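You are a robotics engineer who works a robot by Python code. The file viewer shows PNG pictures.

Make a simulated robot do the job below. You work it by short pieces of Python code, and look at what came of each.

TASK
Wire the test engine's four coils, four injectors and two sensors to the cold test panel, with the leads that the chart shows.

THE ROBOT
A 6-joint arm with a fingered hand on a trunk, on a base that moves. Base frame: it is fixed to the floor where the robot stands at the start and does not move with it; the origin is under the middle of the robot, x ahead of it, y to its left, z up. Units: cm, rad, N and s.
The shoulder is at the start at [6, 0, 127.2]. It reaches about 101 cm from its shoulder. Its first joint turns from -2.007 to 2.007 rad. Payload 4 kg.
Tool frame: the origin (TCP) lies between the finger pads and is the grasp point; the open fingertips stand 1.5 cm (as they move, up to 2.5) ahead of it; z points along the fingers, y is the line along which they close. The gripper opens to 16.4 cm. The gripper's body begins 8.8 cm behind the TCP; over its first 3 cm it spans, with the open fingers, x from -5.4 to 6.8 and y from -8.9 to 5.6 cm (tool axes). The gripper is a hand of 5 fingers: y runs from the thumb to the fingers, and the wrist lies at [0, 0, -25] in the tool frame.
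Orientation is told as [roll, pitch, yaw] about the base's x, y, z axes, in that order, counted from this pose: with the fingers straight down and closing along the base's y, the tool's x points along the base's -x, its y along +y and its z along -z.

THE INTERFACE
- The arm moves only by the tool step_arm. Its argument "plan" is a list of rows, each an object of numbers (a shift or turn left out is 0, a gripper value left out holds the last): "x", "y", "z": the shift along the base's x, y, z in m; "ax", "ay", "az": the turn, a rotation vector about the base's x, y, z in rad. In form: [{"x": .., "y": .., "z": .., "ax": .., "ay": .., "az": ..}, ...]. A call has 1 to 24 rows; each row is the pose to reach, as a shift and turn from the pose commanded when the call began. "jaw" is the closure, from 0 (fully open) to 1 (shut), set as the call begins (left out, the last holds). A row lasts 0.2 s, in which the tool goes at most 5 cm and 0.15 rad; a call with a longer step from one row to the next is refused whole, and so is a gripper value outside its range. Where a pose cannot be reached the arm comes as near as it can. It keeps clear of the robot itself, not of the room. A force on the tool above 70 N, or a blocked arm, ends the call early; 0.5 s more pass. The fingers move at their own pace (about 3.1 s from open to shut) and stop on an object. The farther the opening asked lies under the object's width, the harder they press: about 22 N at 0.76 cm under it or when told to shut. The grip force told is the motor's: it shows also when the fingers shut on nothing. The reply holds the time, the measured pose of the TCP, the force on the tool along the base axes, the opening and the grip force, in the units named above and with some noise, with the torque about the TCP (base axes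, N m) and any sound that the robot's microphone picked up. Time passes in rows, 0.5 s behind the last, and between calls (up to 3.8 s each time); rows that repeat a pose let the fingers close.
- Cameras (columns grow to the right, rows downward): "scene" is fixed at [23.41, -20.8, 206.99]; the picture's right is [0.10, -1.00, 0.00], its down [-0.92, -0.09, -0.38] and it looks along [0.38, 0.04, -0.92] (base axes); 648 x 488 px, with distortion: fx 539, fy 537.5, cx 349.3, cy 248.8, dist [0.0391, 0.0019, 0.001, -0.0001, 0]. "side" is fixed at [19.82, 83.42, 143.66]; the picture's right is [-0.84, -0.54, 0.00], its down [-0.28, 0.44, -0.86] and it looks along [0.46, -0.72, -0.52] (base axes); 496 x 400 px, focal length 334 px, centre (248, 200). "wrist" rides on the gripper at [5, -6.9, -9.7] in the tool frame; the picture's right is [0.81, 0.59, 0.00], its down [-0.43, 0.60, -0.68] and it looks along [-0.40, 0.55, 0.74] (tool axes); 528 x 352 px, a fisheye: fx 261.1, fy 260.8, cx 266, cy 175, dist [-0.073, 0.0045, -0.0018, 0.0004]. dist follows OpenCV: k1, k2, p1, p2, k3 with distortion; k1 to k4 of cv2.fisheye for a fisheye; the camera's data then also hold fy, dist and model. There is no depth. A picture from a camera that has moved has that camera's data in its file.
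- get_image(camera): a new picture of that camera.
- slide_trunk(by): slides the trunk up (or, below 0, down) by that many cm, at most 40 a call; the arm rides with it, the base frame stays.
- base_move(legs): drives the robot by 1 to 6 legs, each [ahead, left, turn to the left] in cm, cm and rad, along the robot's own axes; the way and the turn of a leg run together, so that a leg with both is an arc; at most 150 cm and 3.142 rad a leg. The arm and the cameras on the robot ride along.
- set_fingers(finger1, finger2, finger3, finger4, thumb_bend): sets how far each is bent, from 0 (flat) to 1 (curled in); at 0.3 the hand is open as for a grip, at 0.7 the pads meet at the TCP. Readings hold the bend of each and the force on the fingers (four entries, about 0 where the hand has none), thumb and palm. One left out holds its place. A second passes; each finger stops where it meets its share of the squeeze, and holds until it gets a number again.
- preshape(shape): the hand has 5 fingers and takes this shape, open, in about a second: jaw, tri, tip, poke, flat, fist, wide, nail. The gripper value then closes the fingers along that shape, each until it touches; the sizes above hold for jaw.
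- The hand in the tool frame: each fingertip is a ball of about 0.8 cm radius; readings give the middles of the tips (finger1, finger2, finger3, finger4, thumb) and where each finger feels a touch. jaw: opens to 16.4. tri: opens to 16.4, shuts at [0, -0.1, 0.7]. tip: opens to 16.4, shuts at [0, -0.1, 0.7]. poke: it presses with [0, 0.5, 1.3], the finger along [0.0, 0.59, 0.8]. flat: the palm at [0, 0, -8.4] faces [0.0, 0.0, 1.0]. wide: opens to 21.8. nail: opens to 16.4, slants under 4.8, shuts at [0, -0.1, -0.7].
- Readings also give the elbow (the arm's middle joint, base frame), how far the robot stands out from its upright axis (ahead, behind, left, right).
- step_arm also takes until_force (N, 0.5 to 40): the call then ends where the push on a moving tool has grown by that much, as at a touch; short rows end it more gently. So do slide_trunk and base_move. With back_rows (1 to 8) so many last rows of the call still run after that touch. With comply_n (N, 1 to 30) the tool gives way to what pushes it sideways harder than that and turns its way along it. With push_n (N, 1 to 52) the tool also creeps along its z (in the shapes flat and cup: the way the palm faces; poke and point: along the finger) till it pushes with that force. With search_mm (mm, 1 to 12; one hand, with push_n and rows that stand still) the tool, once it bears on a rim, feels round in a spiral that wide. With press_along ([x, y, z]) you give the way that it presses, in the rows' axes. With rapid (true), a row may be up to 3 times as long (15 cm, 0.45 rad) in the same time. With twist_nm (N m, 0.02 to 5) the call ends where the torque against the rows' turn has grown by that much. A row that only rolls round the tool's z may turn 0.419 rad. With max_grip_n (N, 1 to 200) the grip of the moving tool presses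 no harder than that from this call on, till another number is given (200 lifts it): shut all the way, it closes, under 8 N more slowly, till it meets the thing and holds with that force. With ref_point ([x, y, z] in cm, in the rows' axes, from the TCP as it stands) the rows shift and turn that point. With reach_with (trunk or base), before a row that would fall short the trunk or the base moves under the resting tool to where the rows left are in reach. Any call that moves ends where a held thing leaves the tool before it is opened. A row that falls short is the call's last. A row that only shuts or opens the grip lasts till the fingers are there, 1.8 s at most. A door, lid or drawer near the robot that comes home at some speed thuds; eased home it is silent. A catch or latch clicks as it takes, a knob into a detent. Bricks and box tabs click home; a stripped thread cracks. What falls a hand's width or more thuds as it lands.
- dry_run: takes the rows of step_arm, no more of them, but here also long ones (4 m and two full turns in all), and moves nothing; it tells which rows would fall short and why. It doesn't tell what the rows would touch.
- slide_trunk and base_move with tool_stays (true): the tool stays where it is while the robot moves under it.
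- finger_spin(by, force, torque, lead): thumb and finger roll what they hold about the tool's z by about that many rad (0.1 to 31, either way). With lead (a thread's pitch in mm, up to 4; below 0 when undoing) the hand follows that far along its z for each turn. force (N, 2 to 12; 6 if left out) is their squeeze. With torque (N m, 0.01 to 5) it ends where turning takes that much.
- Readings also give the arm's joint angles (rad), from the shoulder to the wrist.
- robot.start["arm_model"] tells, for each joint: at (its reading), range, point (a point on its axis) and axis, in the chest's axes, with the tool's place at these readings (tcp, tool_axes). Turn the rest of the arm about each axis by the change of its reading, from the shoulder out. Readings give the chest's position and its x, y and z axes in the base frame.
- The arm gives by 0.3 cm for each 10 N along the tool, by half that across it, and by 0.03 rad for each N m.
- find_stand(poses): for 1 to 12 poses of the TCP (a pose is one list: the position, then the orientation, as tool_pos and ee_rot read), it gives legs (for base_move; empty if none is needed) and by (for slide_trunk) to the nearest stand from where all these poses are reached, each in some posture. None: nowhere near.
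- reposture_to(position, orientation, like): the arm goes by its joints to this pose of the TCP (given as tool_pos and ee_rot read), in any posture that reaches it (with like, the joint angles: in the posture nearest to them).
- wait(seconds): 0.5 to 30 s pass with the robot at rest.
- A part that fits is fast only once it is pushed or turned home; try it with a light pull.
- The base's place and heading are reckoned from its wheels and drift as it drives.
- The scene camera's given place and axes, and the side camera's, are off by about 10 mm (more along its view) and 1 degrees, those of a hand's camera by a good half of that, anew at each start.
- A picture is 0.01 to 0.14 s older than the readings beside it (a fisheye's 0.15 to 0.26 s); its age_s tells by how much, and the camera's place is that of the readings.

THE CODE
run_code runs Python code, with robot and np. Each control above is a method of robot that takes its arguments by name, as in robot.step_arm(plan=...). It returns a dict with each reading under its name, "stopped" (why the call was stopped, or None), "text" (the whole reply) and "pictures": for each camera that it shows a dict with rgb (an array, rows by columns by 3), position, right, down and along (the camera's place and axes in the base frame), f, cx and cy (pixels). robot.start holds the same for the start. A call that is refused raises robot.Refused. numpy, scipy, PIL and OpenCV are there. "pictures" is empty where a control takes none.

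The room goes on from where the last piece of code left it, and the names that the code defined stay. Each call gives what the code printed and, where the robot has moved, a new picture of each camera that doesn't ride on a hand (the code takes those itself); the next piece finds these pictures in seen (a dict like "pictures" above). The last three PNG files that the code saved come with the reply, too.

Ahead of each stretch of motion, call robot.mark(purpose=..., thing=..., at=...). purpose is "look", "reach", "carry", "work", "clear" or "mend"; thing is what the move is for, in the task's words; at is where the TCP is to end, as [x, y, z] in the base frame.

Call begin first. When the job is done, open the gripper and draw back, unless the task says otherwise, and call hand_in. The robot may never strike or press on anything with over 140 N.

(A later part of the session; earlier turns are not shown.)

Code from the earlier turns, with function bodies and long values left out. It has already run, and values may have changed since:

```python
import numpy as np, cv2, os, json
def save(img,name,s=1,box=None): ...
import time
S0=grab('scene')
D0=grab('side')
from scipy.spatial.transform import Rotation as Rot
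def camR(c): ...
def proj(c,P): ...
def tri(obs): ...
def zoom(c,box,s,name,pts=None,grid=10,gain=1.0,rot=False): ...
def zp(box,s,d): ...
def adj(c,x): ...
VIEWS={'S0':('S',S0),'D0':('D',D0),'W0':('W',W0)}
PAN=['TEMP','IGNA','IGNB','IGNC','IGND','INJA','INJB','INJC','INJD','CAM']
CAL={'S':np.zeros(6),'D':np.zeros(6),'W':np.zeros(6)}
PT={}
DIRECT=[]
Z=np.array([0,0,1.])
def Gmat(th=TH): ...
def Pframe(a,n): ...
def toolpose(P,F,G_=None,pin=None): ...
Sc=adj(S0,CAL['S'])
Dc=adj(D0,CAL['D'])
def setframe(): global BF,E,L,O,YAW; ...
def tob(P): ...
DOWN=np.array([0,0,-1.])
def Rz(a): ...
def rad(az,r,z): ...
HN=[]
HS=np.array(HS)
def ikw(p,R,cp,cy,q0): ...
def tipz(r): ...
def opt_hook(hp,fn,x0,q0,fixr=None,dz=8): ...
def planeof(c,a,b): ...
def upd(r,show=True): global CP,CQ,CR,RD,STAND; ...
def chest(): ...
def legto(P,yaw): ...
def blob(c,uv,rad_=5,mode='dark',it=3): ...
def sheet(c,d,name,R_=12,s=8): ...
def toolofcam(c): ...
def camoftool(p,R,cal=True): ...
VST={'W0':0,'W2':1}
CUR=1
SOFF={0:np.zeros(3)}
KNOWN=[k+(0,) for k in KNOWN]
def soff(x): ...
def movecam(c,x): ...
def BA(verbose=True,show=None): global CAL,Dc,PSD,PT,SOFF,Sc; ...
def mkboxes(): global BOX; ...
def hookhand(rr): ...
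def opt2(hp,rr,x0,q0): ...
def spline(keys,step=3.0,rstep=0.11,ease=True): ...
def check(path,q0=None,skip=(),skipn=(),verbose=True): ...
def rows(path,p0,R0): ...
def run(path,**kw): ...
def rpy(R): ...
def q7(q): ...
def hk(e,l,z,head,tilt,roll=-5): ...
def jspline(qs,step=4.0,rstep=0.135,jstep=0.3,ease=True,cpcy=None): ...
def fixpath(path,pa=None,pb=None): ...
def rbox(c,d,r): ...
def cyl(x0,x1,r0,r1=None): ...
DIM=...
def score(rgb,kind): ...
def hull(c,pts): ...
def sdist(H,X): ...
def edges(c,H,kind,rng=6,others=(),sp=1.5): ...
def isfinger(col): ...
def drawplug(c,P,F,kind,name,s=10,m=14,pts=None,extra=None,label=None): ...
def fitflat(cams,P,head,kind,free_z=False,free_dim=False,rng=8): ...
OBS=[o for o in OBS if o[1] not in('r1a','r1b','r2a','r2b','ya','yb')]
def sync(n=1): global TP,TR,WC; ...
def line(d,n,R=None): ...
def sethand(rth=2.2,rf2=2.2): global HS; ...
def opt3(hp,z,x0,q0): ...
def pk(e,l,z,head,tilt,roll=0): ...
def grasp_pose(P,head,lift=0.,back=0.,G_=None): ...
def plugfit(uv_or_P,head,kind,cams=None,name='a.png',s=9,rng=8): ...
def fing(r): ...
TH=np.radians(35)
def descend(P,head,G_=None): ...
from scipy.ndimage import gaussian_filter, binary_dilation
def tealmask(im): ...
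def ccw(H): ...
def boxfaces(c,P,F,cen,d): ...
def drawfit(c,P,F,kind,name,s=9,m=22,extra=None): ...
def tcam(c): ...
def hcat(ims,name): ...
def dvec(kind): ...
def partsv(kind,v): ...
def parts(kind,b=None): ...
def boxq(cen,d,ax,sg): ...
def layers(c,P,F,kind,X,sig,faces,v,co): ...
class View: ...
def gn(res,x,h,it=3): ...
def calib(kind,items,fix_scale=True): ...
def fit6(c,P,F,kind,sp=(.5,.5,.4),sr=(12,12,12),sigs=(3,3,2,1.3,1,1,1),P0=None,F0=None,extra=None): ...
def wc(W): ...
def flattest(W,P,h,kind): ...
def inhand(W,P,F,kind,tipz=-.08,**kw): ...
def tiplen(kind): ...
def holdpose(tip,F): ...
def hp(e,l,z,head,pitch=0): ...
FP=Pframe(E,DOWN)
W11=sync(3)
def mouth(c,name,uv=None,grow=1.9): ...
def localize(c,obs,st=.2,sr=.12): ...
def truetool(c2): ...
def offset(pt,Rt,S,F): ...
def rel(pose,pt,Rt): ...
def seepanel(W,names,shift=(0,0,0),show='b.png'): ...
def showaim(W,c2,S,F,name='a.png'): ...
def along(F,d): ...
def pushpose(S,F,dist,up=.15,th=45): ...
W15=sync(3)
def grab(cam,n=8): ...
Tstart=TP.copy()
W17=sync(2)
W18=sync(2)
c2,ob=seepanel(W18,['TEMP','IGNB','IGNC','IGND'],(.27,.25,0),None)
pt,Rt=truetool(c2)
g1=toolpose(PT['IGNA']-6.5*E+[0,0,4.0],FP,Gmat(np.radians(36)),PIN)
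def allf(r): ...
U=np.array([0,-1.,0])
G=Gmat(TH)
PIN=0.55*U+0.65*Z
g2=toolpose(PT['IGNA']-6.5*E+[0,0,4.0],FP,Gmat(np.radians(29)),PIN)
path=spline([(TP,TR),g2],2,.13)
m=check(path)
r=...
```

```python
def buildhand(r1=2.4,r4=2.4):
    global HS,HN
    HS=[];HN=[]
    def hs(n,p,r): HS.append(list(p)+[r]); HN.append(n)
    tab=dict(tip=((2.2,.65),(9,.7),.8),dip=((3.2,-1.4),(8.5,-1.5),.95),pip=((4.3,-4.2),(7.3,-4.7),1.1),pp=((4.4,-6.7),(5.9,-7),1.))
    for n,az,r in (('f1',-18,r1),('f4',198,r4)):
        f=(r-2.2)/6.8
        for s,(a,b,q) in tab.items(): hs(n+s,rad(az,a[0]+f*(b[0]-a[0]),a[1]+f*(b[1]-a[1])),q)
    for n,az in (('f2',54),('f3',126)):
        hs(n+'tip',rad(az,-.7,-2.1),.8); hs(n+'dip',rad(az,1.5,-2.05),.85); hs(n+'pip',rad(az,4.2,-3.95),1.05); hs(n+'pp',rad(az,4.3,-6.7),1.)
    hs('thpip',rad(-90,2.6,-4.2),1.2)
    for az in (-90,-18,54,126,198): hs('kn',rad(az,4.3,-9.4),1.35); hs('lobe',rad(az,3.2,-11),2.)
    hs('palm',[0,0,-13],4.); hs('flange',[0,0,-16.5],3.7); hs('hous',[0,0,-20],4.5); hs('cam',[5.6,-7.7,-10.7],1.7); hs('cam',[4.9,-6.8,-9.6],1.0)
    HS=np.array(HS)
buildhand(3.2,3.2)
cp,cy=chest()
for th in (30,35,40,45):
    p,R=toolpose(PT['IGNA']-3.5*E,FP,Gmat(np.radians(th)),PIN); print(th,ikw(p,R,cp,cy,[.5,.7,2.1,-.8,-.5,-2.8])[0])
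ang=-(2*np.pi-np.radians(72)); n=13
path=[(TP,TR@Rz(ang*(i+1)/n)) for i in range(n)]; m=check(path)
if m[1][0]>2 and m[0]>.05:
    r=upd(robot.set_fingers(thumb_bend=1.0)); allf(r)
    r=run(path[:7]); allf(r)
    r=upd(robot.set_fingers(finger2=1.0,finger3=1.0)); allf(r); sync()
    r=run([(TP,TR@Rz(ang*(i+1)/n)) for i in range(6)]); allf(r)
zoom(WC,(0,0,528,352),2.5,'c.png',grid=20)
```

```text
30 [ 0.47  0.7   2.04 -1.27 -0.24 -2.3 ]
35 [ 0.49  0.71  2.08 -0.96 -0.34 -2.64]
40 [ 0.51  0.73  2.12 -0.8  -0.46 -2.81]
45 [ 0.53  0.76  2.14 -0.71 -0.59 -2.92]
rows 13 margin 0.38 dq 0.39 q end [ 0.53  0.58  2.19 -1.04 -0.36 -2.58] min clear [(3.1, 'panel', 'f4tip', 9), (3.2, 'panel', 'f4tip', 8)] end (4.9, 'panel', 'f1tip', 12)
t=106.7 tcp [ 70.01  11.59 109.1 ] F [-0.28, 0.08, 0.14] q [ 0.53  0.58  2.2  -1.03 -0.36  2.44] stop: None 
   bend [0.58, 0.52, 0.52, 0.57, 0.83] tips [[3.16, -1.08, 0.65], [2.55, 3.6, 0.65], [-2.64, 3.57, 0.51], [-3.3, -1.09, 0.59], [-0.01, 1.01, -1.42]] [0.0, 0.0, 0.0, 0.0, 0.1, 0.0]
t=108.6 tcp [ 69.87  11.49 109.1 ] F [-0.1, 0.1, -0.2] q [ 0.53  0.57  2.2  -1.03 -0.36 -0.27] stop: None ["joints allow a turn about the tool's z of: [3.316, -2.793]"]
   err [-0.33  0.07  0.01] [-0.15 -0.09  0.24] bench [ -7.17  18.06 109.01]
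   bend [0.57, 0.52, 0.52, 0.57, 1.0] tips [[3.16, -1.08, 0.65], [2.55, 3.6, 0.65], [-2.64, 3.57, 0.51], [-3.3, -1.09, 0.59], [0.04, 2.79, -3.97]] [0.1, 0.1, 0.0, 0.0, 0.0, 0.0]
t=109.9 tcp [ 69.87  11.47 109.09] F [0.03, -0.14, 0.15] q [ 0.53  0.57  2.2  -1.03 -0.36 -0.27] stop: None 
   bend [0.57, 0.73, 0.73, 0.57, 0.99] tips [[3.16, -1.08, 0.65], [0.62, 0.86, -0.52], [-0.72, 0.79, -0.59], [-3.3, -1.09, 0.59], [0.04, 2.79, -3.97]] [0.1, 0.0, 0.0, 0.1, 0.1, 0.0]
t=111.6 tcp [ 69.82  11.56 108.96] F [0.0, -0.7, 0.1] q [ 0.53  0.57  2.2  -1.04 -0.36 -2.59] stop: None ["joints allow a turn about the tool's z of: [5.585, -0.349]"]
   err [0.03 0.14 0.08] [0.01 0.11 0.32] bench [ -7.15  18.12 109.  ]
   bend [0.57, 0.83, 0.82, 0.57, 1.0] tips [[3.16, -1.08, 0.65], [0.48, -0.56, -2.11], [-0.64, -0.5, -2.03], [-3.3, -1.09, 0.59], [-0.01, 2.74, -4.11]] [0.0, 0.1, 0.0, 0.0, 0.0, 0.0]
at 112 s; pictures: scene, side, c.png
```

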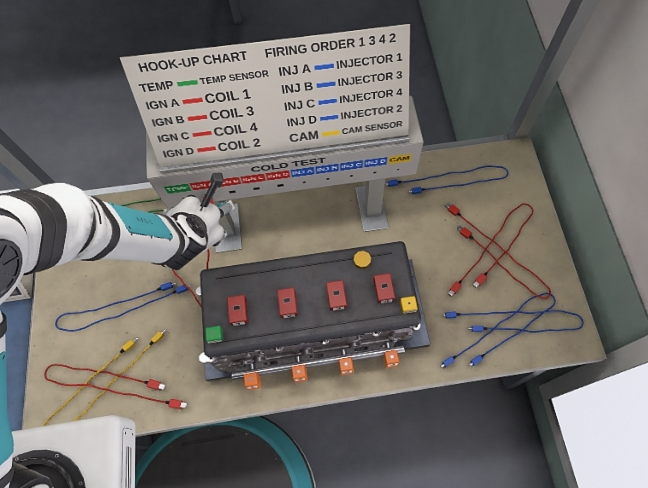

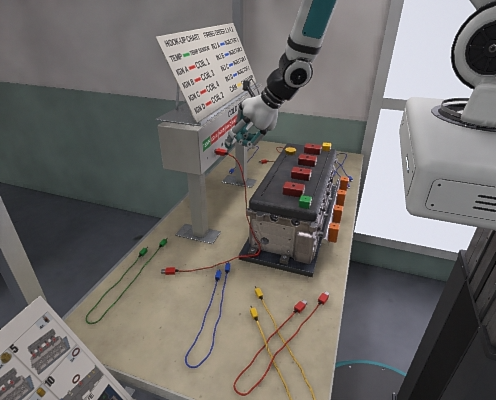

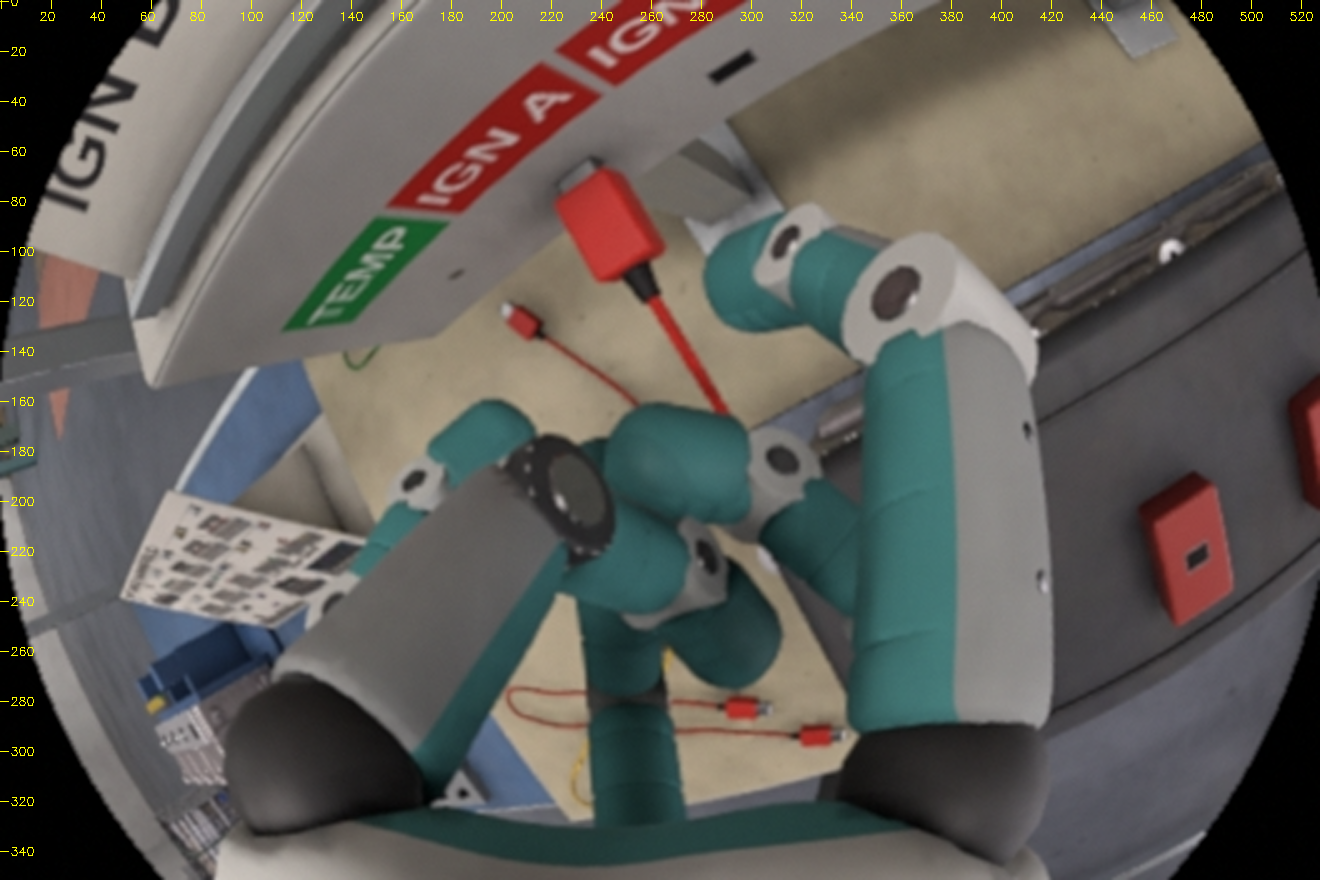

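```python
W19=sync(3); Wtmp=W19
def addview(name,W,ob,sig=.35):
    VIEWS[name]=('W',{k:v for k,v in W.items() if k not in('rgb','f32')}); VST[name]=CUR
    for k,uv in ob.items(): OBS.append((name,k,uv,sig))
c2,ob=seepanel(W19,['TEMP','IGNB'],(.25,.2,0),'b.png'); ob19=ob
ob19.update(zp((0,0),2.5,dict(c1=(1197,556))))
ob19['c1']=blob(W19,ob19['c1'],7,'sat')
addview('W19',W19,ob19,.45)
for nm,W,ks in (('W11',W11,PAN[:5]),('W15',W15,['TEMP','IGNB','IGNC','IGND']),('W18',W18,['TEMP','IGNB','IGNC','IGND'])):
    c2,ob=seepanel(W,ks,(.25,.2,0),None); addview(nm,W,ob)
OBS.append(('W11','bolt1',zp((0,0),3,{0:(350,497)})[0],.6)); OBS.append(('W11','bolt2',zp((0,0),3,{0:(311,667)})[0],.6))
OBS.append(('W11','fLfl',zp((0,0),3,{0:(485,245)})[0],.8)); OBS.append(('W11','fLfr',zp((0,0),3,{0:(594,290)})[0],.8))
OBS.append(('W11','c1',blob(W11,zp((0,0),3,{0:(549,928)})[0],7,'sat'),.8))
for k,h in(('r2a',-97.),('r2b',-94.)):
    y=fitflat([wc(W11)],PT[k],h,'red',rng=5)[0]; OBS.append(('W11',k,proj(wc(W11),y[:3])[0],.6))
    y=fitflat([wc(W19)],PT[k],h,'red',rng=5)[0]; OBS.append(('W19',k,proj(wc(W19),y[:3])[0],.6))
VOFF={}
def BA(verbose=True,show=None):
    global CAL,PT,SOFF,Sc,Dc,PSD,VOFF
    cnt={}
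    for o in OBS: cnt[o[1]]=cnt.get(o[1],0)+1
    names=sorted(n for n in cnt if cnt[n]>1); ix={n:i for i,n in enumerate(names)}
    sts=sorted(s for s in set(VST.values()) if s!=CUR); wv=[v for v in VIEWS if VIEWS[v][0]=='W']
    X0=[PT[n] if n in PT else tri([(adj(VIEWS[o[0]][1],CAL[VIEWS[o[0]][0]]),o[2]) for o in OBS if o[1]==n])[0] for n in names]
    byv={v:[o for o in OBS if o[0]==v and o[1] in ix] for v in VIEWS}; kv={v:[o for o in KNOWN if o[0]==v] for v in VIEWS}
    pre={v:([ix[o[1]] for o in b],np.array([o[2] for o in b]),np.array([o[3] for o in b])[:,None]) for v,b in byv.items() if b}
    n1=18+3*len(sts); n0=n1+6*len(wv); cache={}
    def res(x,rep=False):
        cal={'S':x[:6],'D':x[6:12],'W':x[12:18]}; so={s:x[18+3*i:21+3*i] for i,s in enumerate(sts)}; so[CUR]=np.zeros(3); P=x[n0:].reshape(-1,3); r=[]
        vo={v:x[n1+6*i:n1+6*i+6] for i,v in enumerate(wv)}
        for v,(t,c) in VIEWS.items():
            key=np.concatenate([cal[t]]+([vo[v],so[VST[v]]] if t=='W' else [])).tobytes()
            if v not in cache or cache[v][0]!=key:
                cc=adj(c,cal[t])
                if t=='W' and VST[v]!=CUR: cc=movecam(cc,so[VST[v]])
                if t=='W': cc=adj(cc,vo[v])
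                cache[v]=(key,cc)
            cc=cache[v][1]
            if v in pre:
                ii,uv,sg=pre[v]; e=proj(cc,P[ii])-uv; r.append((e/sg).ravel())
                if rep and (show is None or v in show): print(v,'rms',np.sqrt((e**2).mean()).round(2),[(o[1],q.round(1).tolist()) for o,q in zip(byv[v],e) if np.abs(q).max()>2*o[3]],((vo[v][:3]@camR(cc))@BF.T,np.degrees(vo[v][3:])) if t=='W' else '')
            if kv[v]:
                if t=='W': cc=adj(c,cal[t]); e=proj(cc,[o[1] for o in kv[v]])-np.array([o[2] for o in kv[v]])
                else: e=proj(cc,[soff(so[o[4]])[0]@o[1]+soff(so[o[4]])[1] for o in kv[v]])-np.array([o[2] for o in kv[v]])
                r.append((e/np.array([o[3] for o in kv[v]])[:,None]).ravel())
                if rep and show is None: print(v,'known',e.round(1).tolist())
        for t,s in(('S',1.2),('D',1.2),('W',.55)): r.append(cal[t][:3]/s); r.append(cal[t][3:]/(s*.0175))
        for s in sts: r.append(so[s]/[2,2,.03])
        r.append((x[n1:n0].reshape(-1,6)/[.11,.11,.11,.002,.002,.002]).ravel())
        dirs=[]
        for grp in (PAN,['c1','c2','c3','c4'],['i1','i2','i3','i4']):
            Q=P[[ix[n] for n in grp]]; k=np.arange(len(grp))-(len(grp)-1)/2
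            m=Q.mean(0); d=k@Q/(k@k); d[2]=0; dirs.append(d)
            r.append(((Q-m-np.outer(k,d))/0.01).ravel())
        r.append((dirs[1]-dirs[2])/.01); r.append([np.cross(dirs[0],dirs[1])[2]/54/.001])
        r.append(np.array([P[ix['temp'],2]-P[ix['cam'],2]])/.03)
        Q=P[[ix[n] for n in ('fLfl','fLfr','fRfl','fRfr','fRbl')],2]; r.append((Q-Q.mean())/.05)
        Q=P[[ix[n] for n in ('r1a','r1b','r2a','r2b','ya','yb')],2]; r.append((Q-P[ix['ebl'],2]-.68)/.1)
        for n,Pk,s,sd_ in DIRECT: r.append((P[ix[n]]-soff(so[sd_])[0]@Pk-soff(so[sd_])[1])/s)
        return np.concatenate(r)
    x=np.concatenate([CAL['S'],CAL['D'],CAL['W']]+[SOFF.get(s,np.zeros(3)) for s in sts]+[VOFF.get(v,np.zeros(6)) for v in wv]+[np.ravel(X0)])
    for it in range(4):
        r0=res(x); J=np.array([(res(x+np.eye(len(x))[i]*1e-5)-r0)/1e-5 for i in range(len(x))]).T; w=1/np.sqrt(1+(r0/3)**2)
        H=(J.T*w)@J; dx=-np.linalg.solve(H,(J.T*w)@r0); x=x+dx
        if np.abs(dx).max()<.01: break
    CAL={'S':x[:6],'D':x[6:12],'W':x[12:18]}; SOFF={s_:x[18+3*i:21+3*i] for i,s_ in enumerate(sts)}; PT={n:x[n0:].reshape(-1,3)[i] for n,i in ix.items()}; VOFF={v:x[n1+6*i:n1+6*i+6] for i,v in enumerate(wv)}
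    Sc=adj(S0,CAL['S']); Dc=adj(D0,CAL['D']); setframe(); sd=np.sqrt(np.diag(np.linalg.inv(H))); PSD={n:sd[n0+3*ix[n]:n0+3+3*ix[n]] for n in names}
    if verbose:
        res(x,True)
        for j,t in enumerate('SDW'):
            if show is None or t=='W': print(t,CAL[t][:3],np.degrees(CAL[t][3:]),'sd',sd[6*j:6*j+3],np.degrees(sd[6*j+3:6*j+6]))
        print('stands',{k:np.round(v,4).tolist() for k,v in SOFF.items()},'yaw',round(YAW,2))
        for n in ['TEMP','CAM','c1','c4','i1','i4','temp','cam','ebl']: print(n,PT[n],PSD[n],tob(PT[n]))
t0=time.time(); BA(); print(time.time()-t0)
```

```text
view shift (bench) [ 0.18 -0.02  0.04] rot [-0.03  0.08 -0.13] sd [0.06 0.11 0.12] res {'TEMP': [-0.5, -1.7], 'IGNB': [0.2, 0.6]}
view shift (bench) [0.24 0.14 0.01] rot [-0.06  0.02  0.05] sd [0.03 0.04 0.04] res {'TEMP': [-0.2, -0.1], 'IGNA': [0.2, 0.2], 'IGNB': [0.1, 0.0], 'IGNC': [-0.2, -0.1], 'IGND': [-0.0, -0.1]}
view shift (bench) [ 0.27  0.26 -0.  ] rot [-0.06 -0.02  0.2 ] sd [0.04 0.04 0.04] res {'TEMP': [-0.1, 0.1], 'IGNB': [0.1, 0.1], 'IGNC': [0.0, -0.1], 'IGND': [0.0, -0.2]}
view shift (bench) [ 0.19  0.35 -0.08] rot [-0.05 -0.01  0.14] sd [0.04 0.04 0.04] res {'TEMP': [-0.1, 0.0], 'IGNB': [0.1, 0.1], 'IGNC': [-0.1, -0.1], 'IGND': [0.1, -0.2]}
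S0 rms 0.14 [] 
S0 known [[-0.5, -1.8], [0.1, 2.0], [-1.1, 0.4], [-0.8, 0.7], [-0.6, -0.8], [-0.5, -0.7]]
D0 rms 0.22 [] 
D0 known [[-0.3, 0.4], [-0.2, 0.5], [0.9, 0.4], [0.6, 0.3], [-0.6, -0.8]]
W0 rms 0.21 [] (array([-0.06,  0.13,  0.  ]), array([ 0.09, -0.01,  0.03]))
W0 known [[-0.2, 4.6], [0.4, 3.4], [1.8, -0.9]]
W2 rms 0.29 [('ya', [1.0, 0.3])] (array([-0.03,  0.  , -0.08]), array([ 0.08, -0.06, -0.05]))
W3 rms 0.15 [] (array([ 0.06, -0.02,  0.03]), array([-0.01,  0.  ,  0.04]))
W4 rms 0.23 [] (array([ 0.07, -0.11,  0.01]), array([-0.04,  0.01,  0.01]))
W7 rms 0.36 [] (array([-0.08, -0.03,  0.06]), array([-0.  , -0.05,  0.03]))
W19 rms 28.37 [('c1', [-79.9, 40.8])] (array([0.05, 0.11, 0.03]), array([-0.12,  0.15, -1.41]))
W11 rms 0.66 [('c1', [3.2, -0.2])] (array([ 0.06, -0.  ,  0.1 ]), array([0.02, 0.05, 0.11]))
W15 rms 0.1 [] (array([0.07, 0.11, 0.04]), array([-0.06, -0.05,  0.12]))
W18 rms 0.1 [] (array([-0.01,  0.19, -0.03]), array([-0.04,  0.  ,  0.08]))
S [ 1.08 -0.35  0.71] [-0.3  -0.17 -0.42] sd [0.25 0.25 0.24] [0.12 0.11 0.14]
D [ 0.24 -0.27  0.1 ] [0.64 0.32 0.68] sd [0.29 0.18 0.18] [0.1  0.17 0.09]
W [ 0.49  0.09 -0.32] [ 0.17  0.06 -0.55] sd [0.05 0.05 0.07] [0.09 0.1  0.13]
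stands {0: [0.1642, 0.1242, 0.0003]} yaw 13.91
TEMP [ 75.4   18.09 105.  ] [0.05 0.05 0.07] [  0.    23.16 105.  ]
CAM [ 86.54 -26.87 104.99] [0.13 0.11 0.07] [  0.   -23.16 104.99]
c1 [54.87  4.84 96.45] [0.06 0.06 0.07] [-23.12  15.24  96.45]
c4 [ 62.51 -25.97  96.45] [0.12 0.1  0.07] [-23.1  -16.51  96.45]
i1 [42.04  1.69 85.36] [0.08 0.09 0.08] [-36.32  15.26  85.36]
i4 [ 49.69 -29.13  85.36] [0.14 0.11 0.08] [-36.3  -16.49  85.36]
temp [49.13  8.95 96.1 ] [0.07 0.08 0.08] [-27.69  20.6   96.1 ]
cam [ 59.12 -31.44  96.09] [0.14 0.11 0.09] [-27.71 -21.    96.09]
ebl [64.28 19.47 74.32] [0.09 0.1  0.07] [-10.46  27.18  74.32]
2.4488210678100586
at 112 s; pictures: b.png
```

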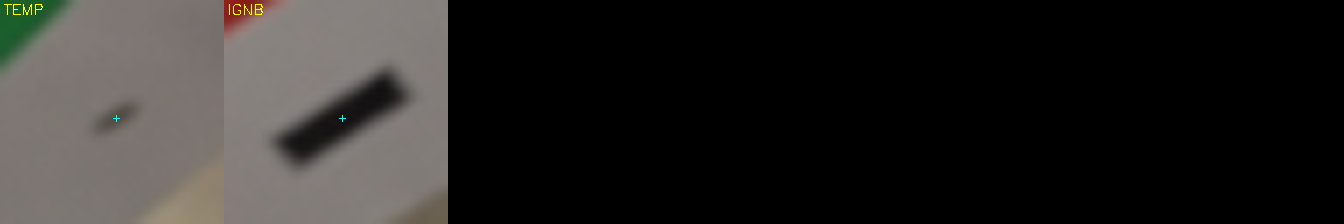

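```python
OBS=[(o[0],'c2',o[2],o[3]) if o[:2]==('W19','c1') else o for o in OBS if o[:2]!=('W11','c1')]
BA(show=['W19','W11'])
def vcam(name,W):
    c=adj(adj(W,CAL['W']),VOFF[name]); return c
FP=Pframe(E,DOWN)
def calib_sock(kind,cams,S,F,gap0):
    vs=[View(c,kind) for c in cams]; n=len(vs); x=np.r_[dvec(kind),np.tile([gap0,0,0,0,0,0,0,0],n)]; x0=x.copy()
    def pose(x,i):
        y=x[8+8*i:16+8*i]; Fi=F@Rot.from_rotvec([y[3],y[4],y[5]]).as_matrix(); return S+F@[0,y[1],y[2]]-Fi[:,0]*(y[0]+x[0]/2),Fi,x[:8],y[6:]
    sg=np.r_[.2,.2,.15,.001,.1,.1,.05,.001,np.tile([.3,.05,.05,.02,.04,.03,.7,.7],n)]; h=np.r_[np.full(8,.004),np.tile([.004]*3+[.002]*3+[.05]*2,n)]
    for sig in(2,2,1.3,1,1,1,1,1):
        for i,v in enumerate(vs):
            c=v.c; P,Fi=pose(x,i)[:2]; H=hull(c,rbox([x[0]/2+.9,0,0],[1.6,1.6,1.],.1)@Fi.T+P); yy,xx=np.mgrid[:352,:528]
            Hb=hull(c,partsv(kind,x[:8])[0]@Fi.T+P); X=np.c_[xx.ravel(),yy.ravel()]
            v.tm=binary_dilation(tealmask(v.im),iterations=2)|((sdist(H,X)<3)&(sdist(Hb,X)>2.5)).reshape(xx.shape); v.prep(*pose(x,i),sig)
        x,sd,c=gn(lambda y:np.concatenate([v.res(*pose(y,i)) for i,v in enumerate(vs)]+[(y-x0)/sg]),x,h,1)
    print('dims',x[:8].round(3),'sd',sd[:8],'\n',x[8:].reshape(-1,8)); return x,[pose(x,i) for i in range(n)]
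cams=[vcam('W15',W15),vcam('W18',W18),vcam('W19',W19)]
x,ps=calib_sock('red',cams,PT['IGNA'],FP,.42)
old=dict(DIM['red']); DIM['red'].update(b=x[:3].tolist(),rb=x[6])
hcat([drawfit(c,p[0],p[1],'red',None,8,12) for c,p in zip(cams,ps)],'a.png')
```

```text
W19 rms 0.45 [] (array([ 0.06,  0.01, -0.1 ]), array([-0.09,  0.33, -0.85]))
W11 rms 0.12 [] (array([0.04, 0.03, 0.1 ]), array([0.03, 0.  , 0.06]))
W [ 0.53  0.09 -0.32] [ 0.18  0.16 -0.56] sd [0.05 0.05 0.07] [0.09 0.09 0.13]
stands {0: [0.1179, 0.1722, 0.0005]} yaw 13.85
TEMP [ 75.4   18.09 105.02] [0.05 0.05 0.07] [  0.    23.15 105.02]
CAM [ 86.48 -26.87 105.02] [0.13 0.11 0.07] [  0.   -23.15 105.02]
c1 [54.83  4.88 96.52] [0.06 0.06 0.07] [-23.13  15.25  96.52]
c4 [ 62.45 -25.96  96.52] [0.12 0.1  0.07] [-23.12 -16.51  96.52]
i1 [42.02  1.73 85.4 ] [0.08 0.09 0.08] [-36.32  15.26  85.4 ]
i4 [ 49.65 -29.1   85.4 ] [0.14 0.11 0.09] [-36.3 -16.5  85.4]
temp [49.12  8.97 96.13] [0.07 0.08 0.08] [-27.69  20.6   96.13]
cam [ 59.07 -31.41  96.13] [0.14 0.11 0.09] [-27.71 -21.    96.13]
ebl [64.27 19.47 74.32] [0.09 0.1  0.07] [-10.47  27.16  74.32]
dims [2.79 1.89 1.48 1.18 1.24 0.64 0.28 0.08] sd [0.01 0.01 0.03 0.   0.05 0.09 0.02 0.  ] 
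 [[ 0.45  0.04 -0.04  0.02  0.    0.02 -0.27  0.25]
 [ 0.49 -0.   -0.02  0.02  0.01  0.05 -0.44  0.17]
 [ 0.45 -0.03 -0.02 -0.    0.04  0.03 -0.45  0.04]]
at 112 s; pictures: a.png
```

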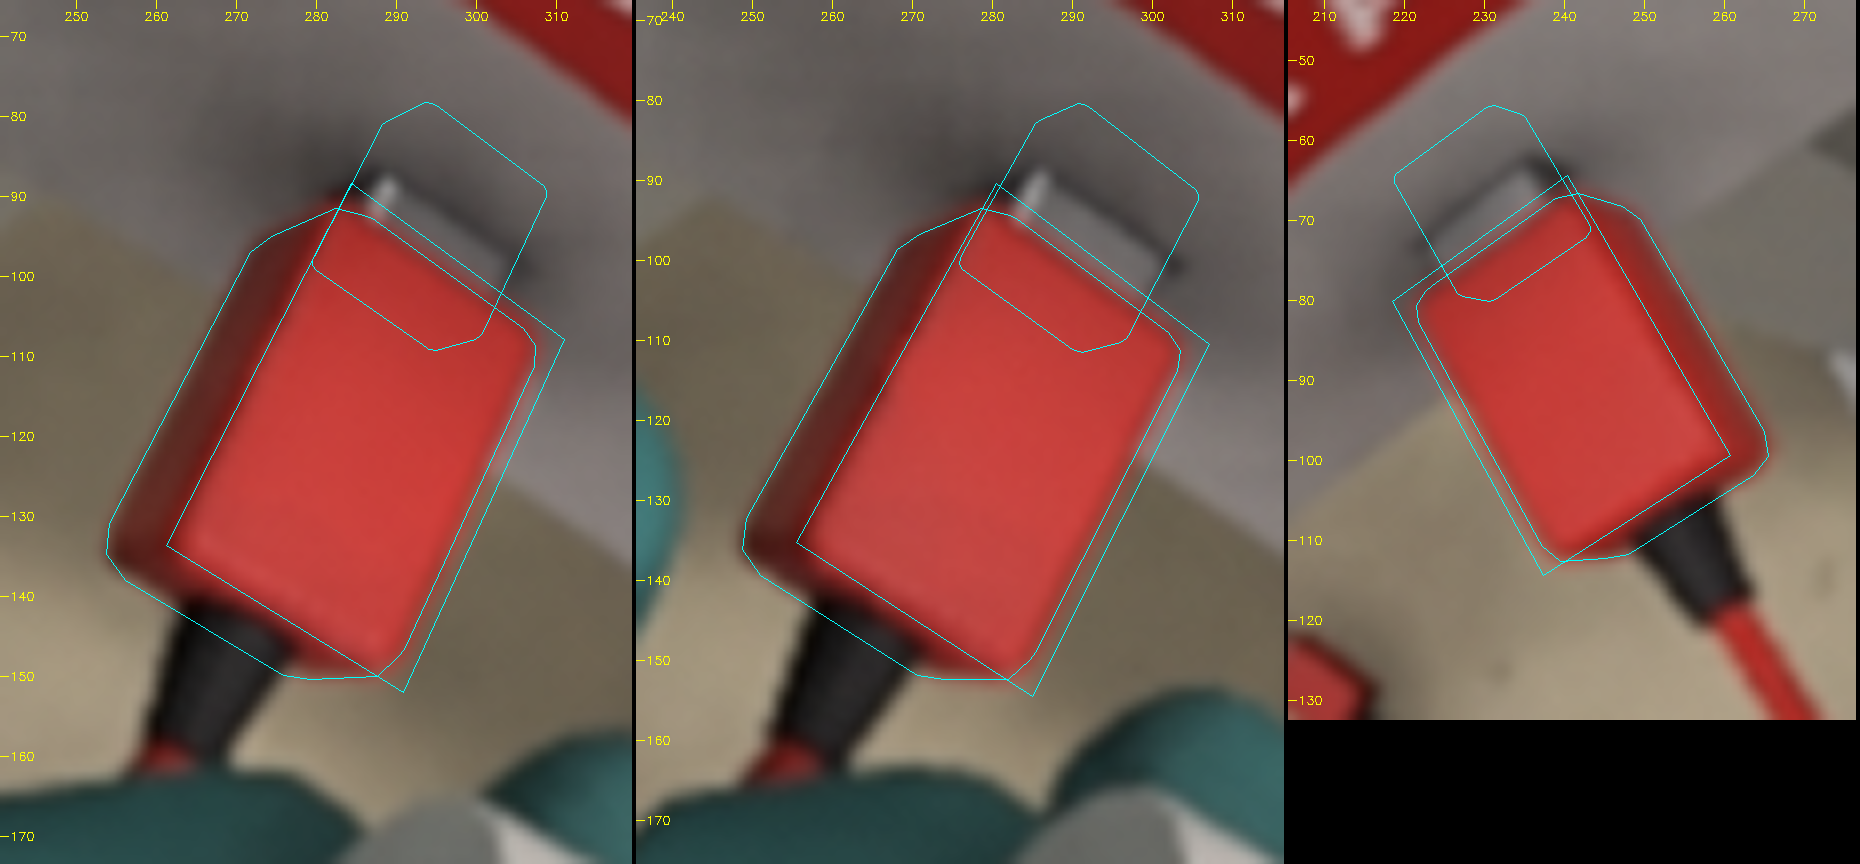

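```python
import inspect, types
g=globals()
fs=[k for k,v in g.items() if isinstance(v,types.FunctionType) and v.__globals__ is g]
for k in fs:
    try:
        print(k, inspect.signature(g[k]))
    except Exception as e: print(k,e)
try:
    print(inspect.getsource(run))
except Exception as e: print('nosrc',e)
```

```text
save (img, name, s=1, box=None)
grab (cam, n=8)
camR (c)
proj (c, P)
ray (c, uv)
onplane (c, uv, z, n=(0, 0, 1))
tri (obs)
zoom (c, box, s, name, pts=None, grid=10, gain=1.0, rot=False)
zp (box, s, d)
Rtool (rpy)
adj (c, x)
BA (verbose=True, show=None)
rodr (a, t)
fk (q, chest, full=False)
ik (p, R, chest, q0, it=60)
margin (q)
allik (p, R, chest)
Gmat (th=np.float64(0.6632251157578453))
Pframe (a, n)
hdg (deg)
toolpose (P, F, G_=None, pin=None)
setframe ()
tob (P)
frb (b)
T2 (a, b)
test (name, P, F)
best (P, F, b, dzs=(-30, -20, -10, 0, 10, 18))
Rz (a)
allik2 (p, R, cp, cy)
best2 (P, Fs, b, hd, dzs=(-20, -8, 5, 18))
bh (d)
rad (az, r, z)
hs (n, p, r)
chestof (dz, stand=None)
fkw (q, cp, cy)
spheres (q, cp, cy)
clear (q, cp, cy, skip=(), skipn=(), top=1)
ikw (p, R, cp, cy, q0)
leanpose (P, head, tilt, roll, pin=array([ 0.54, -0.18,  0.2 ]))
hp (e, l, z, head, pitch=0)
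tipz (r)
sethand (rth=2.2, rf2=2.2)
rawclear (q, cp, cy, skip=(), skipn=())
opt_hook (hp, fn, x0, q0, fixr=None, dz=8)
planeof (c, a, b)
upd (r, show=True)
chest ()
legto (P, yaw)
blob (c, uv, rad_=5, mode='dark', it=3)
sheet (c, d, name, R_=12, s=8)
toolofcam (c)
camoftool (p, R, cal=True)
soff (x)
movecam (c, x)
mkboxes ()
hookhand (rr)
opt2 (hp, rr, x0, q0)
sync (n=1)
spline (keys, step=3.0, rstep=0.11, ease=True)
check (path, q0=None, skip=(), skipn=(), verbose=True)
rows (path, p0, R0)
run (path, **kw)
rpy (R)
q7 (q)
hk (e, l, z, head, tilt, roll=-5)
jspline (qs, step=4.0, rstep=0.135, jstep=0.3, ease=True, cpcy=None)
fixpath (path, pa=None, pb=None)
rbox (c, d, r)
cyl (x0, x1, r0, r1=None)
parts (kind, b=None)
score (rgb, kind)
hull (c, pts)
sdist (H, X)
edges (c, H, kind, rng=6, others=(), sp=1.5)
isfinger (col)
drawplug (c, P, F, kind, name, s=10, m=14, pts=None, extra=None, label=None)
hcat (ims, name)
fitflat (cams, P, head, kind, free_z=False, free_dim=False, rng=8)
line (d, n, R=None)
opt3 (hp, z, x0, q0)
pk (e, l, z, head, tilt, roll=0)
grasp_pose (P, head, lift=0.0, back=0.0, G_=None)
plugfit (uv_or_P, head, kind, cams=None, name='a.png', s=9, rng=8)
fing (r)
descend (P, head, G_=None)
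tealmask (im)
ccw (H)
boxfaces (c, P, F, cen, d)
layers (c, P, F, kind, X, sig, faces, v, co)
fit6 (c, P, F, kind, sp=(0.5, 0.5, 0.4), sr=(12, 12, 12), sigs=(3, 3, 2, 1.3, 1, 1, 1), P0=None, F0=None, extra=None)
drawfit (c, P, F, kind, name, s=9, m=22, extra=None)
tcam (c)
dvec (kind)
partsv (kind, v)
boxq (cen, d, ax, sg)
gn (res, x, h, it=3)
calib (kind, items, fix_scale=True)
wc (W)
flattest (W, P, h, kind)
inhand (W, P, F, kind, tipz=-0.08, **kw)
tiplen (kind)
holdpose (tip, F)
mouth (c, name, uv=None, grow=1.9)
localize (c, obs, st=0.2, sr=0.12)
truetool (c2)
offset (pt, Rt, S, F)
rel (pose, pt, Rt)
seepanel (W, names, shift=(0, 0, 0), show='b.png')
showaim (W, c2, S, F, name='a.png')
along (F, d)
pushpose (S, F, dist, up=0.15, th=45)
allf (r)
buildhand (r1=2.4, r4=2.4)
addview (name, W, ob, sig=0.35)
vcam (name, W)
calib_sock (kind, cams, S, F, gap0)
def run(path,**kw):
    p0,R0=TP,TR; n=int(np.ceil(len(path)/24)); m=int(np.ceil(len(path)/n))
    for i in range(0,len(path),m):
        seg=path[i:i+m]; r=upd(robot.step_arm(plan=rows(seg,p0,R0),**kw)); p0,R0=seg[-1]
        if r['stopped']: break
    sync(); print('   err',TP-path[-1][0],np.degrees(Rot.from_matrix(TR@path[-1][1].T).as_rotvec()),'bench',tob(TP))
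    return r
at 112 s; pictures: none, as the robot has not moved
```

```python
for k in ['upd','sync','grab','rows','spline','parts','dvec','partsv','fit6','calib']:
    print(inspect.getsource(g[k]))
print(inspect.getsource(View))
sync(6); save(WC['rgb'],'a.png',2)
S_=grab('scene',4); D_=grab('side',4); save(S_['rgb'],'b.png',2); save(D_['rgb'],'c.png',2)
print(RD['text'])
```

```text
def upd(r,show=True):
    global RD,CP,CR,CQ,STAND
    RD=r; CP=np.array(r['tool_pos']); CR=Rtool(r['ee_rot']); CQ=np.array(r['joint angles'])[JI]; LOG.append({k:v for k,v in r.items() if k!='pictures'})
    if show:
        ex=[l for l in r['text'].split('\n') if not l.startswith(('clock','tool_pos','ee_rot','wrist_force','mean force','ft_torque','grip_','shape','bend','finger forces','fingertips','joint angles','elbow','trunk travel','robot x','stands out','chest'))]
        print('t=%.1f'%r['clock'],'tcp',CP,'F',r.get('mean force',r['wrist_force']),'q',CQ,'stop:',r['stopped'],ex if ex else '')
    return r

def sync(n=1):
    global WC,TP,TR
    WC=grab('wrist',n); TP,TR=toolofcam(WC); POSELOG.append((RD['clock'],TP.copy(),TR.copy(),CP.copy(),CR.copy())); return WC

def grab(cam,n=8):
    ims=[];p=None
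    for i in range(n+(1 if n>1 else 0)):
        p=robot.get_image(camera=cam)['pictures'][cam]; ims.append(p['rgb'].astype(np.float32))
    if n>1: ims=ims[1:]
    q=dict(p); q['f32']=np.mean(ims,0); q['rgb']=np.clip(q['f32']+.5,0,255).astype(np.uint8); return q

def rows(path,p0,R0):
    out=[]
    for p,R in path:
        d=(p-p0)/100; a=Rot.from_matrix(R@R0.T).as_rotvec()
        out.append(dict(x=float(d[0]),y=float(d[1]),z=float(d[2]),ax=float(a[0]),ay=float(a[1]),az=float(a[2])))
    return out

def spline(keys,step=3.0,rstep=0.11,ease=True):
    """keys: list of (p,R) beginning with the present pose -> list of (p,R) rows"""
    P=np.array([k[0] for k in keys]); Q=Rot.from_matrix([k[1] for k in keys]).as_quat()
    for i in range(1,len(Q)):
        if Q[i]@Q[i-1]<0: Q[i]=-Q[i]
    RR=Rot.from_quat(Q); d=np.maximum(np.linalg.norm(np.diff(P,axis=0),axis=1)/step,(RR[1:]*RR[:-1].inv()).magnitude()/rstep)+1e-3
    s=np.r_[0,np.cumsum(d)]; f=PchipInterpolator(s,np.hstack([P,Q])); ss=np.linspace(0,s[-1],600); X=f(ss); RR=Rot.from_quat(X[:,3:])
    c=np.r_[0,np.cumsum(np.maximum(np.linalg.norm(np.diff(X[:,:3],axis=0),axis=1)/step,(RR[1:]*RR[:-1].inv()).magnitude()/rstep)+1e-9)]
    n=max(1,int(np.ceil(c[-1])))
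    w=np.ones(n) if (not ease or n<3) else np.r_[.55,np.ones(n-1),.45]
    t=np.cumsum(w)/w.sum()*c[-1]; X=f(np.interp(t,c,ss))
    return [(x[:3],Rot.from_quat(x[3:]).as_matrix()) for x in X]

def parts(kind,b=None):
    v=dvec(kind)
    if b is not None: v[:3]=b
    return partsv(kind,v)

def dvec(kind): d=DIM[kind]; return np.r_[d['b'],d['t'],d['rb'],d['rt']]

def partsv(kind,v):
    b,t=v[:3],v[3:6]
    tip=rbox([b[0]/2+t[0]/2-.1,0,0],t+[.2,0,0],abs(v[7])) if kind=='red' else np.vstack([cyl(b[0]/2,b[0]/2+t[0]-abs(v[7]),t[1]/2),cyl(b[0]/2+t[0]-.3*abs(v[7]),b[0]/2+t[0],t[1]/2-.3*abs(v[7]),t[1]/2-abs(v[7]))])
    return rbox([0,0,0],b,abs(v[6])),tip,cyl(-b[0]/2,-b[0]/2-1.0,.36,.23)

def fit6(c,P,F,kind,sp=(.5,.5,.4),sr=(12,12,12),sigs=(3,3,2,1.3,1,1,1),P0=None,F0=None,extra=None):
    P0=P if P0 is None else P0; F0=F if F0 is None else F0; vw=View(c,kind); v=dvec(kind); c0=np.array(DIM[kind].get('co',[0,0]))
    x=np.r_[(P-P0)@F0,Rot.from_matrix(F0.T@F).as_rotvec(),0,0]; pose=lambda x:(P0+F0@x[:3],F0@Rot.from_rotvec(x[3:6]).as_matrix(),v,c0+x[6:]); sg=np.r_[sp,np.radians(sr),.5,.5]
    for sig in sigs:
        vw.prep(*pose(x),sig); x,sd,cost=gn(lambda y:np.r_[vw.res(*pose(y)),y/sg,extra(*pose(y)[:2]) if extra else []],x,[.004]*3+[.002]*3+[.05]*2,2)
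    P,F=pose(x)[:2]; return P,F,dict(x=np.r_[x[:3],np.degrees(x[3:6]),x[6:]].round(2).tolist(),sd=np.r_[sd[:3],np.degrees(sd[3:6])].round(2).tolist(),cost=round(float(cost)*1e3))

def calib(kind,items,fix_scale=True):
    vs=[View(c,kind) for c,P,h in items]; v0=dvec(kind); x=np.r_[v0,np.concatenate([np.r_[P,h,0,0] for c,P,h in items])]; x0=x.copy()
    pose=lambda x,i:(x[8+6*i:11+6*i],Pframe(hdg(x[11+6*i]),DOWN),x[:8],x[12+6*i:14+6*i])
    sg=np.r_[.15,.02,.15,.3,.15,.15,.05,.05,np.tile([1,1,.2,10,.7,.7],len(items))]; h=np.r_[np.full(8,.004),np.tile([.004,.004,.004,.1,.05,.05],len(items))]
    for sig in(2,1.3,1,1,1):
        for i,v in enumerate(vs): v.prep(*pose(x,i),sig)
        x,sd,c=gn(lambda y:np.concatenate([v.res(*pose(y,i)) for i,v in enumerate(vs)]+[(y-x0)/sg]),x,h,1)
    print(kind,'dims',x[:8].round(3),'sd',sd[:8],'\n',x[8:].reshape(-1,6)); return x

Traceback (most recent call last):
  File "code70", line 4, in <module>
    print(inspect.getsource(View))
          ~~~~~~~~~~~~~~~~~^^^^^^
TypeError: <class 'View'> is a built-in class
at 112 s; pictures: none, as the robot has not moved
```

```python
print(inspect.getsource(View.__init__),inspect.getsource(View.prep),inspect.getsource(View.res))
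sync(6); save(WC['rgb'],'a.png',2)
S_=grab('scene',4); D_=grab('side',4); save(S_['rgb'],'b.png',2); save(D_['rgb'],'c.png',2)
print(RD['text'])
```

```text
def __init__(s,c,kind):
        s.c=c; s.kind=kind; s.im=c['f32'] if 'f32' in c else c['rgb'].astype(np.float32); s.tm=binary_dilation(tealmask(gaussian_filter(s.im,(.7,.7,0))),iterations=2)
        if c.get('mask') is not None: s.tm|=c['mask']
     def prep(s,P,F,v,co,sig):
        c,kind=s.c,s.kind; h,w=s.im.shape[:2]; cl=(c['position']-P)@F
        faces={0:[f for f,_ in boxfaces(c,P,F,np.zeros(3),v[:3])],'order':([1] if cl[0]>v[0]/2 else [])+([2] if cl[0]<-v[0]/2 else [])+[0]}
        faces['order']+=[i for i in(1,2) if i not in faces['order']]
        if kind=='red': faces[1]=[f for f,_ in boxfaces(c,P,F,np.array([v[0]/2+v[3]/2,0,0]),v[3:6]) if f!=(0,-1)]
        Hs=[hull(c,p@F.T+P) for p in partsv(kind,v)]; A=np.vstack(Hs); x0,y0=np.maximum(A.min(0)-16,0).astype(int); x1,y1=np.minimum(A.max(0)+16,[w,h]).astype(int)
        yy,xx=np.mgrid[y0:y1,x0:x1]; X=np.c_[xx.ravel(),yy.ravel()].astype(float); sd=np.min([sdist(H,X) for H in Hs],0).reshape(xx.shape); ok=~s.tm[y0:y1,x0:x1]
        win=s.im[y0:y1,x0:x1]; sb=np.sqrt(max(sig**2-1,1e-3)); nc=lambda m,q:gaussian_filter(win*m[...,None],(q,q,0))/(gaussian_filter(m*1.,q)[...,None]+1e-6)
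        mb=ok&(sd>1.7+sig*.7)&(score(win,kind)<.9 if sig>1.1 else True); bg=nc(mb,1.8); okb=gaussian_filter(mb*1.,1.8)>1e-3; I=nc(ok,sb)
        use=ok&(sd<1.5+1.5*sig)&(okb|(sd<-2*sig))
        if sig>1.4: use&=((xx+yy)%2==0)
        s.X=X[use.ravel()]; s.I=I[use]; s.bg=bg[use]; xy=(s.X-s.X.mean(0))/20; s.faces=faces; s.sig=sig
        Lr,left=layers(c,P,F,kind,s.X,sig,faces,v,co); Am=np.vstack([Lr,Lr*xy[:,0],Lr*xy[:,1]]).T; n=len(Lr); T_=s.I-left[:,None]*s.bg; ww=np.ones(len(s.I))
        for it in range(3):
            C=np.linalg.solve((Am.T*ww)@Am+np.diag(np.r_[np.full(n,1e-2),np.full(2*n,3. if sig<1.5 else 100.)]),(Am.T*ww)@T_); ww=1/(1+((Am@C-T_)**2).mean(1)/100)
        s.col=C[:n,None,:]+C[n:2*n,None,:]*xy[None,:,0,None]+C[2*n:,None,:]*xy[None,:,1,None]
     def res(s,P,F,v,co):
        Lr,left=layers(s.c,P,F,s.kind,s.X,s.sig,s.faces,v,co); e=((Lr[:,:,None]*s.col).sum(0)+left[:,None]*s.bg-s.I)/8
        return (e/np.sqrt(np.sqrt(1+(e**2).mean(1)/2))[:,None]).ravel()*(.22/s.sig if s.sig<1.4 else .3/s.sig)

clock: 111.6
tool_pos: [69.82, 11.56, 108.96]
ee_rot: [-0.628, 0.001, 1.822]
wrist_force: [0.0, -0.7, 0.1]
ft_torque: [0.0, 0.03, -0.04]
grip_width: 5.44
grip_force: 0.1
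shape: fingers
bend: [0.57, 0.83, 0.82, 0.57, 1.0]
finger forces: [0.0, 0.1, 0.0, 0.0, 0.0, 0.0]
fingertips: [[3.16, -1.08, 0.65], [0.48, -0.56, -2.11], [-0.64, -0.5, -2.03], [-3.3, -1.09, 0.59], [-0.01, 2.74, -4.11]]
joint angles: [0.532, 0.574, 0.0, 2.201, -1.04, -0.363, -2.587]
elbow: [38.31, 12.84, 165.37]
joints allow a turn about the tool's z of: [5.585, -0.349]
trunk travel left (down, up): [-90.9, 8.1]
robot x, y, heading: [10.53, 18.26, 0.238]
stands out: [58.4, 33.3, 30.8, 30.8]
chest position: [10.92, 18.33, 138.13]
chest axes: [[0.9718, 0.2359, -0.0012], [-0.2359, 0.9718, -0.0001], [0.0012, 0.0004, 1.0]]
at 112 s; pictures: a.png, b.png, c.png
```

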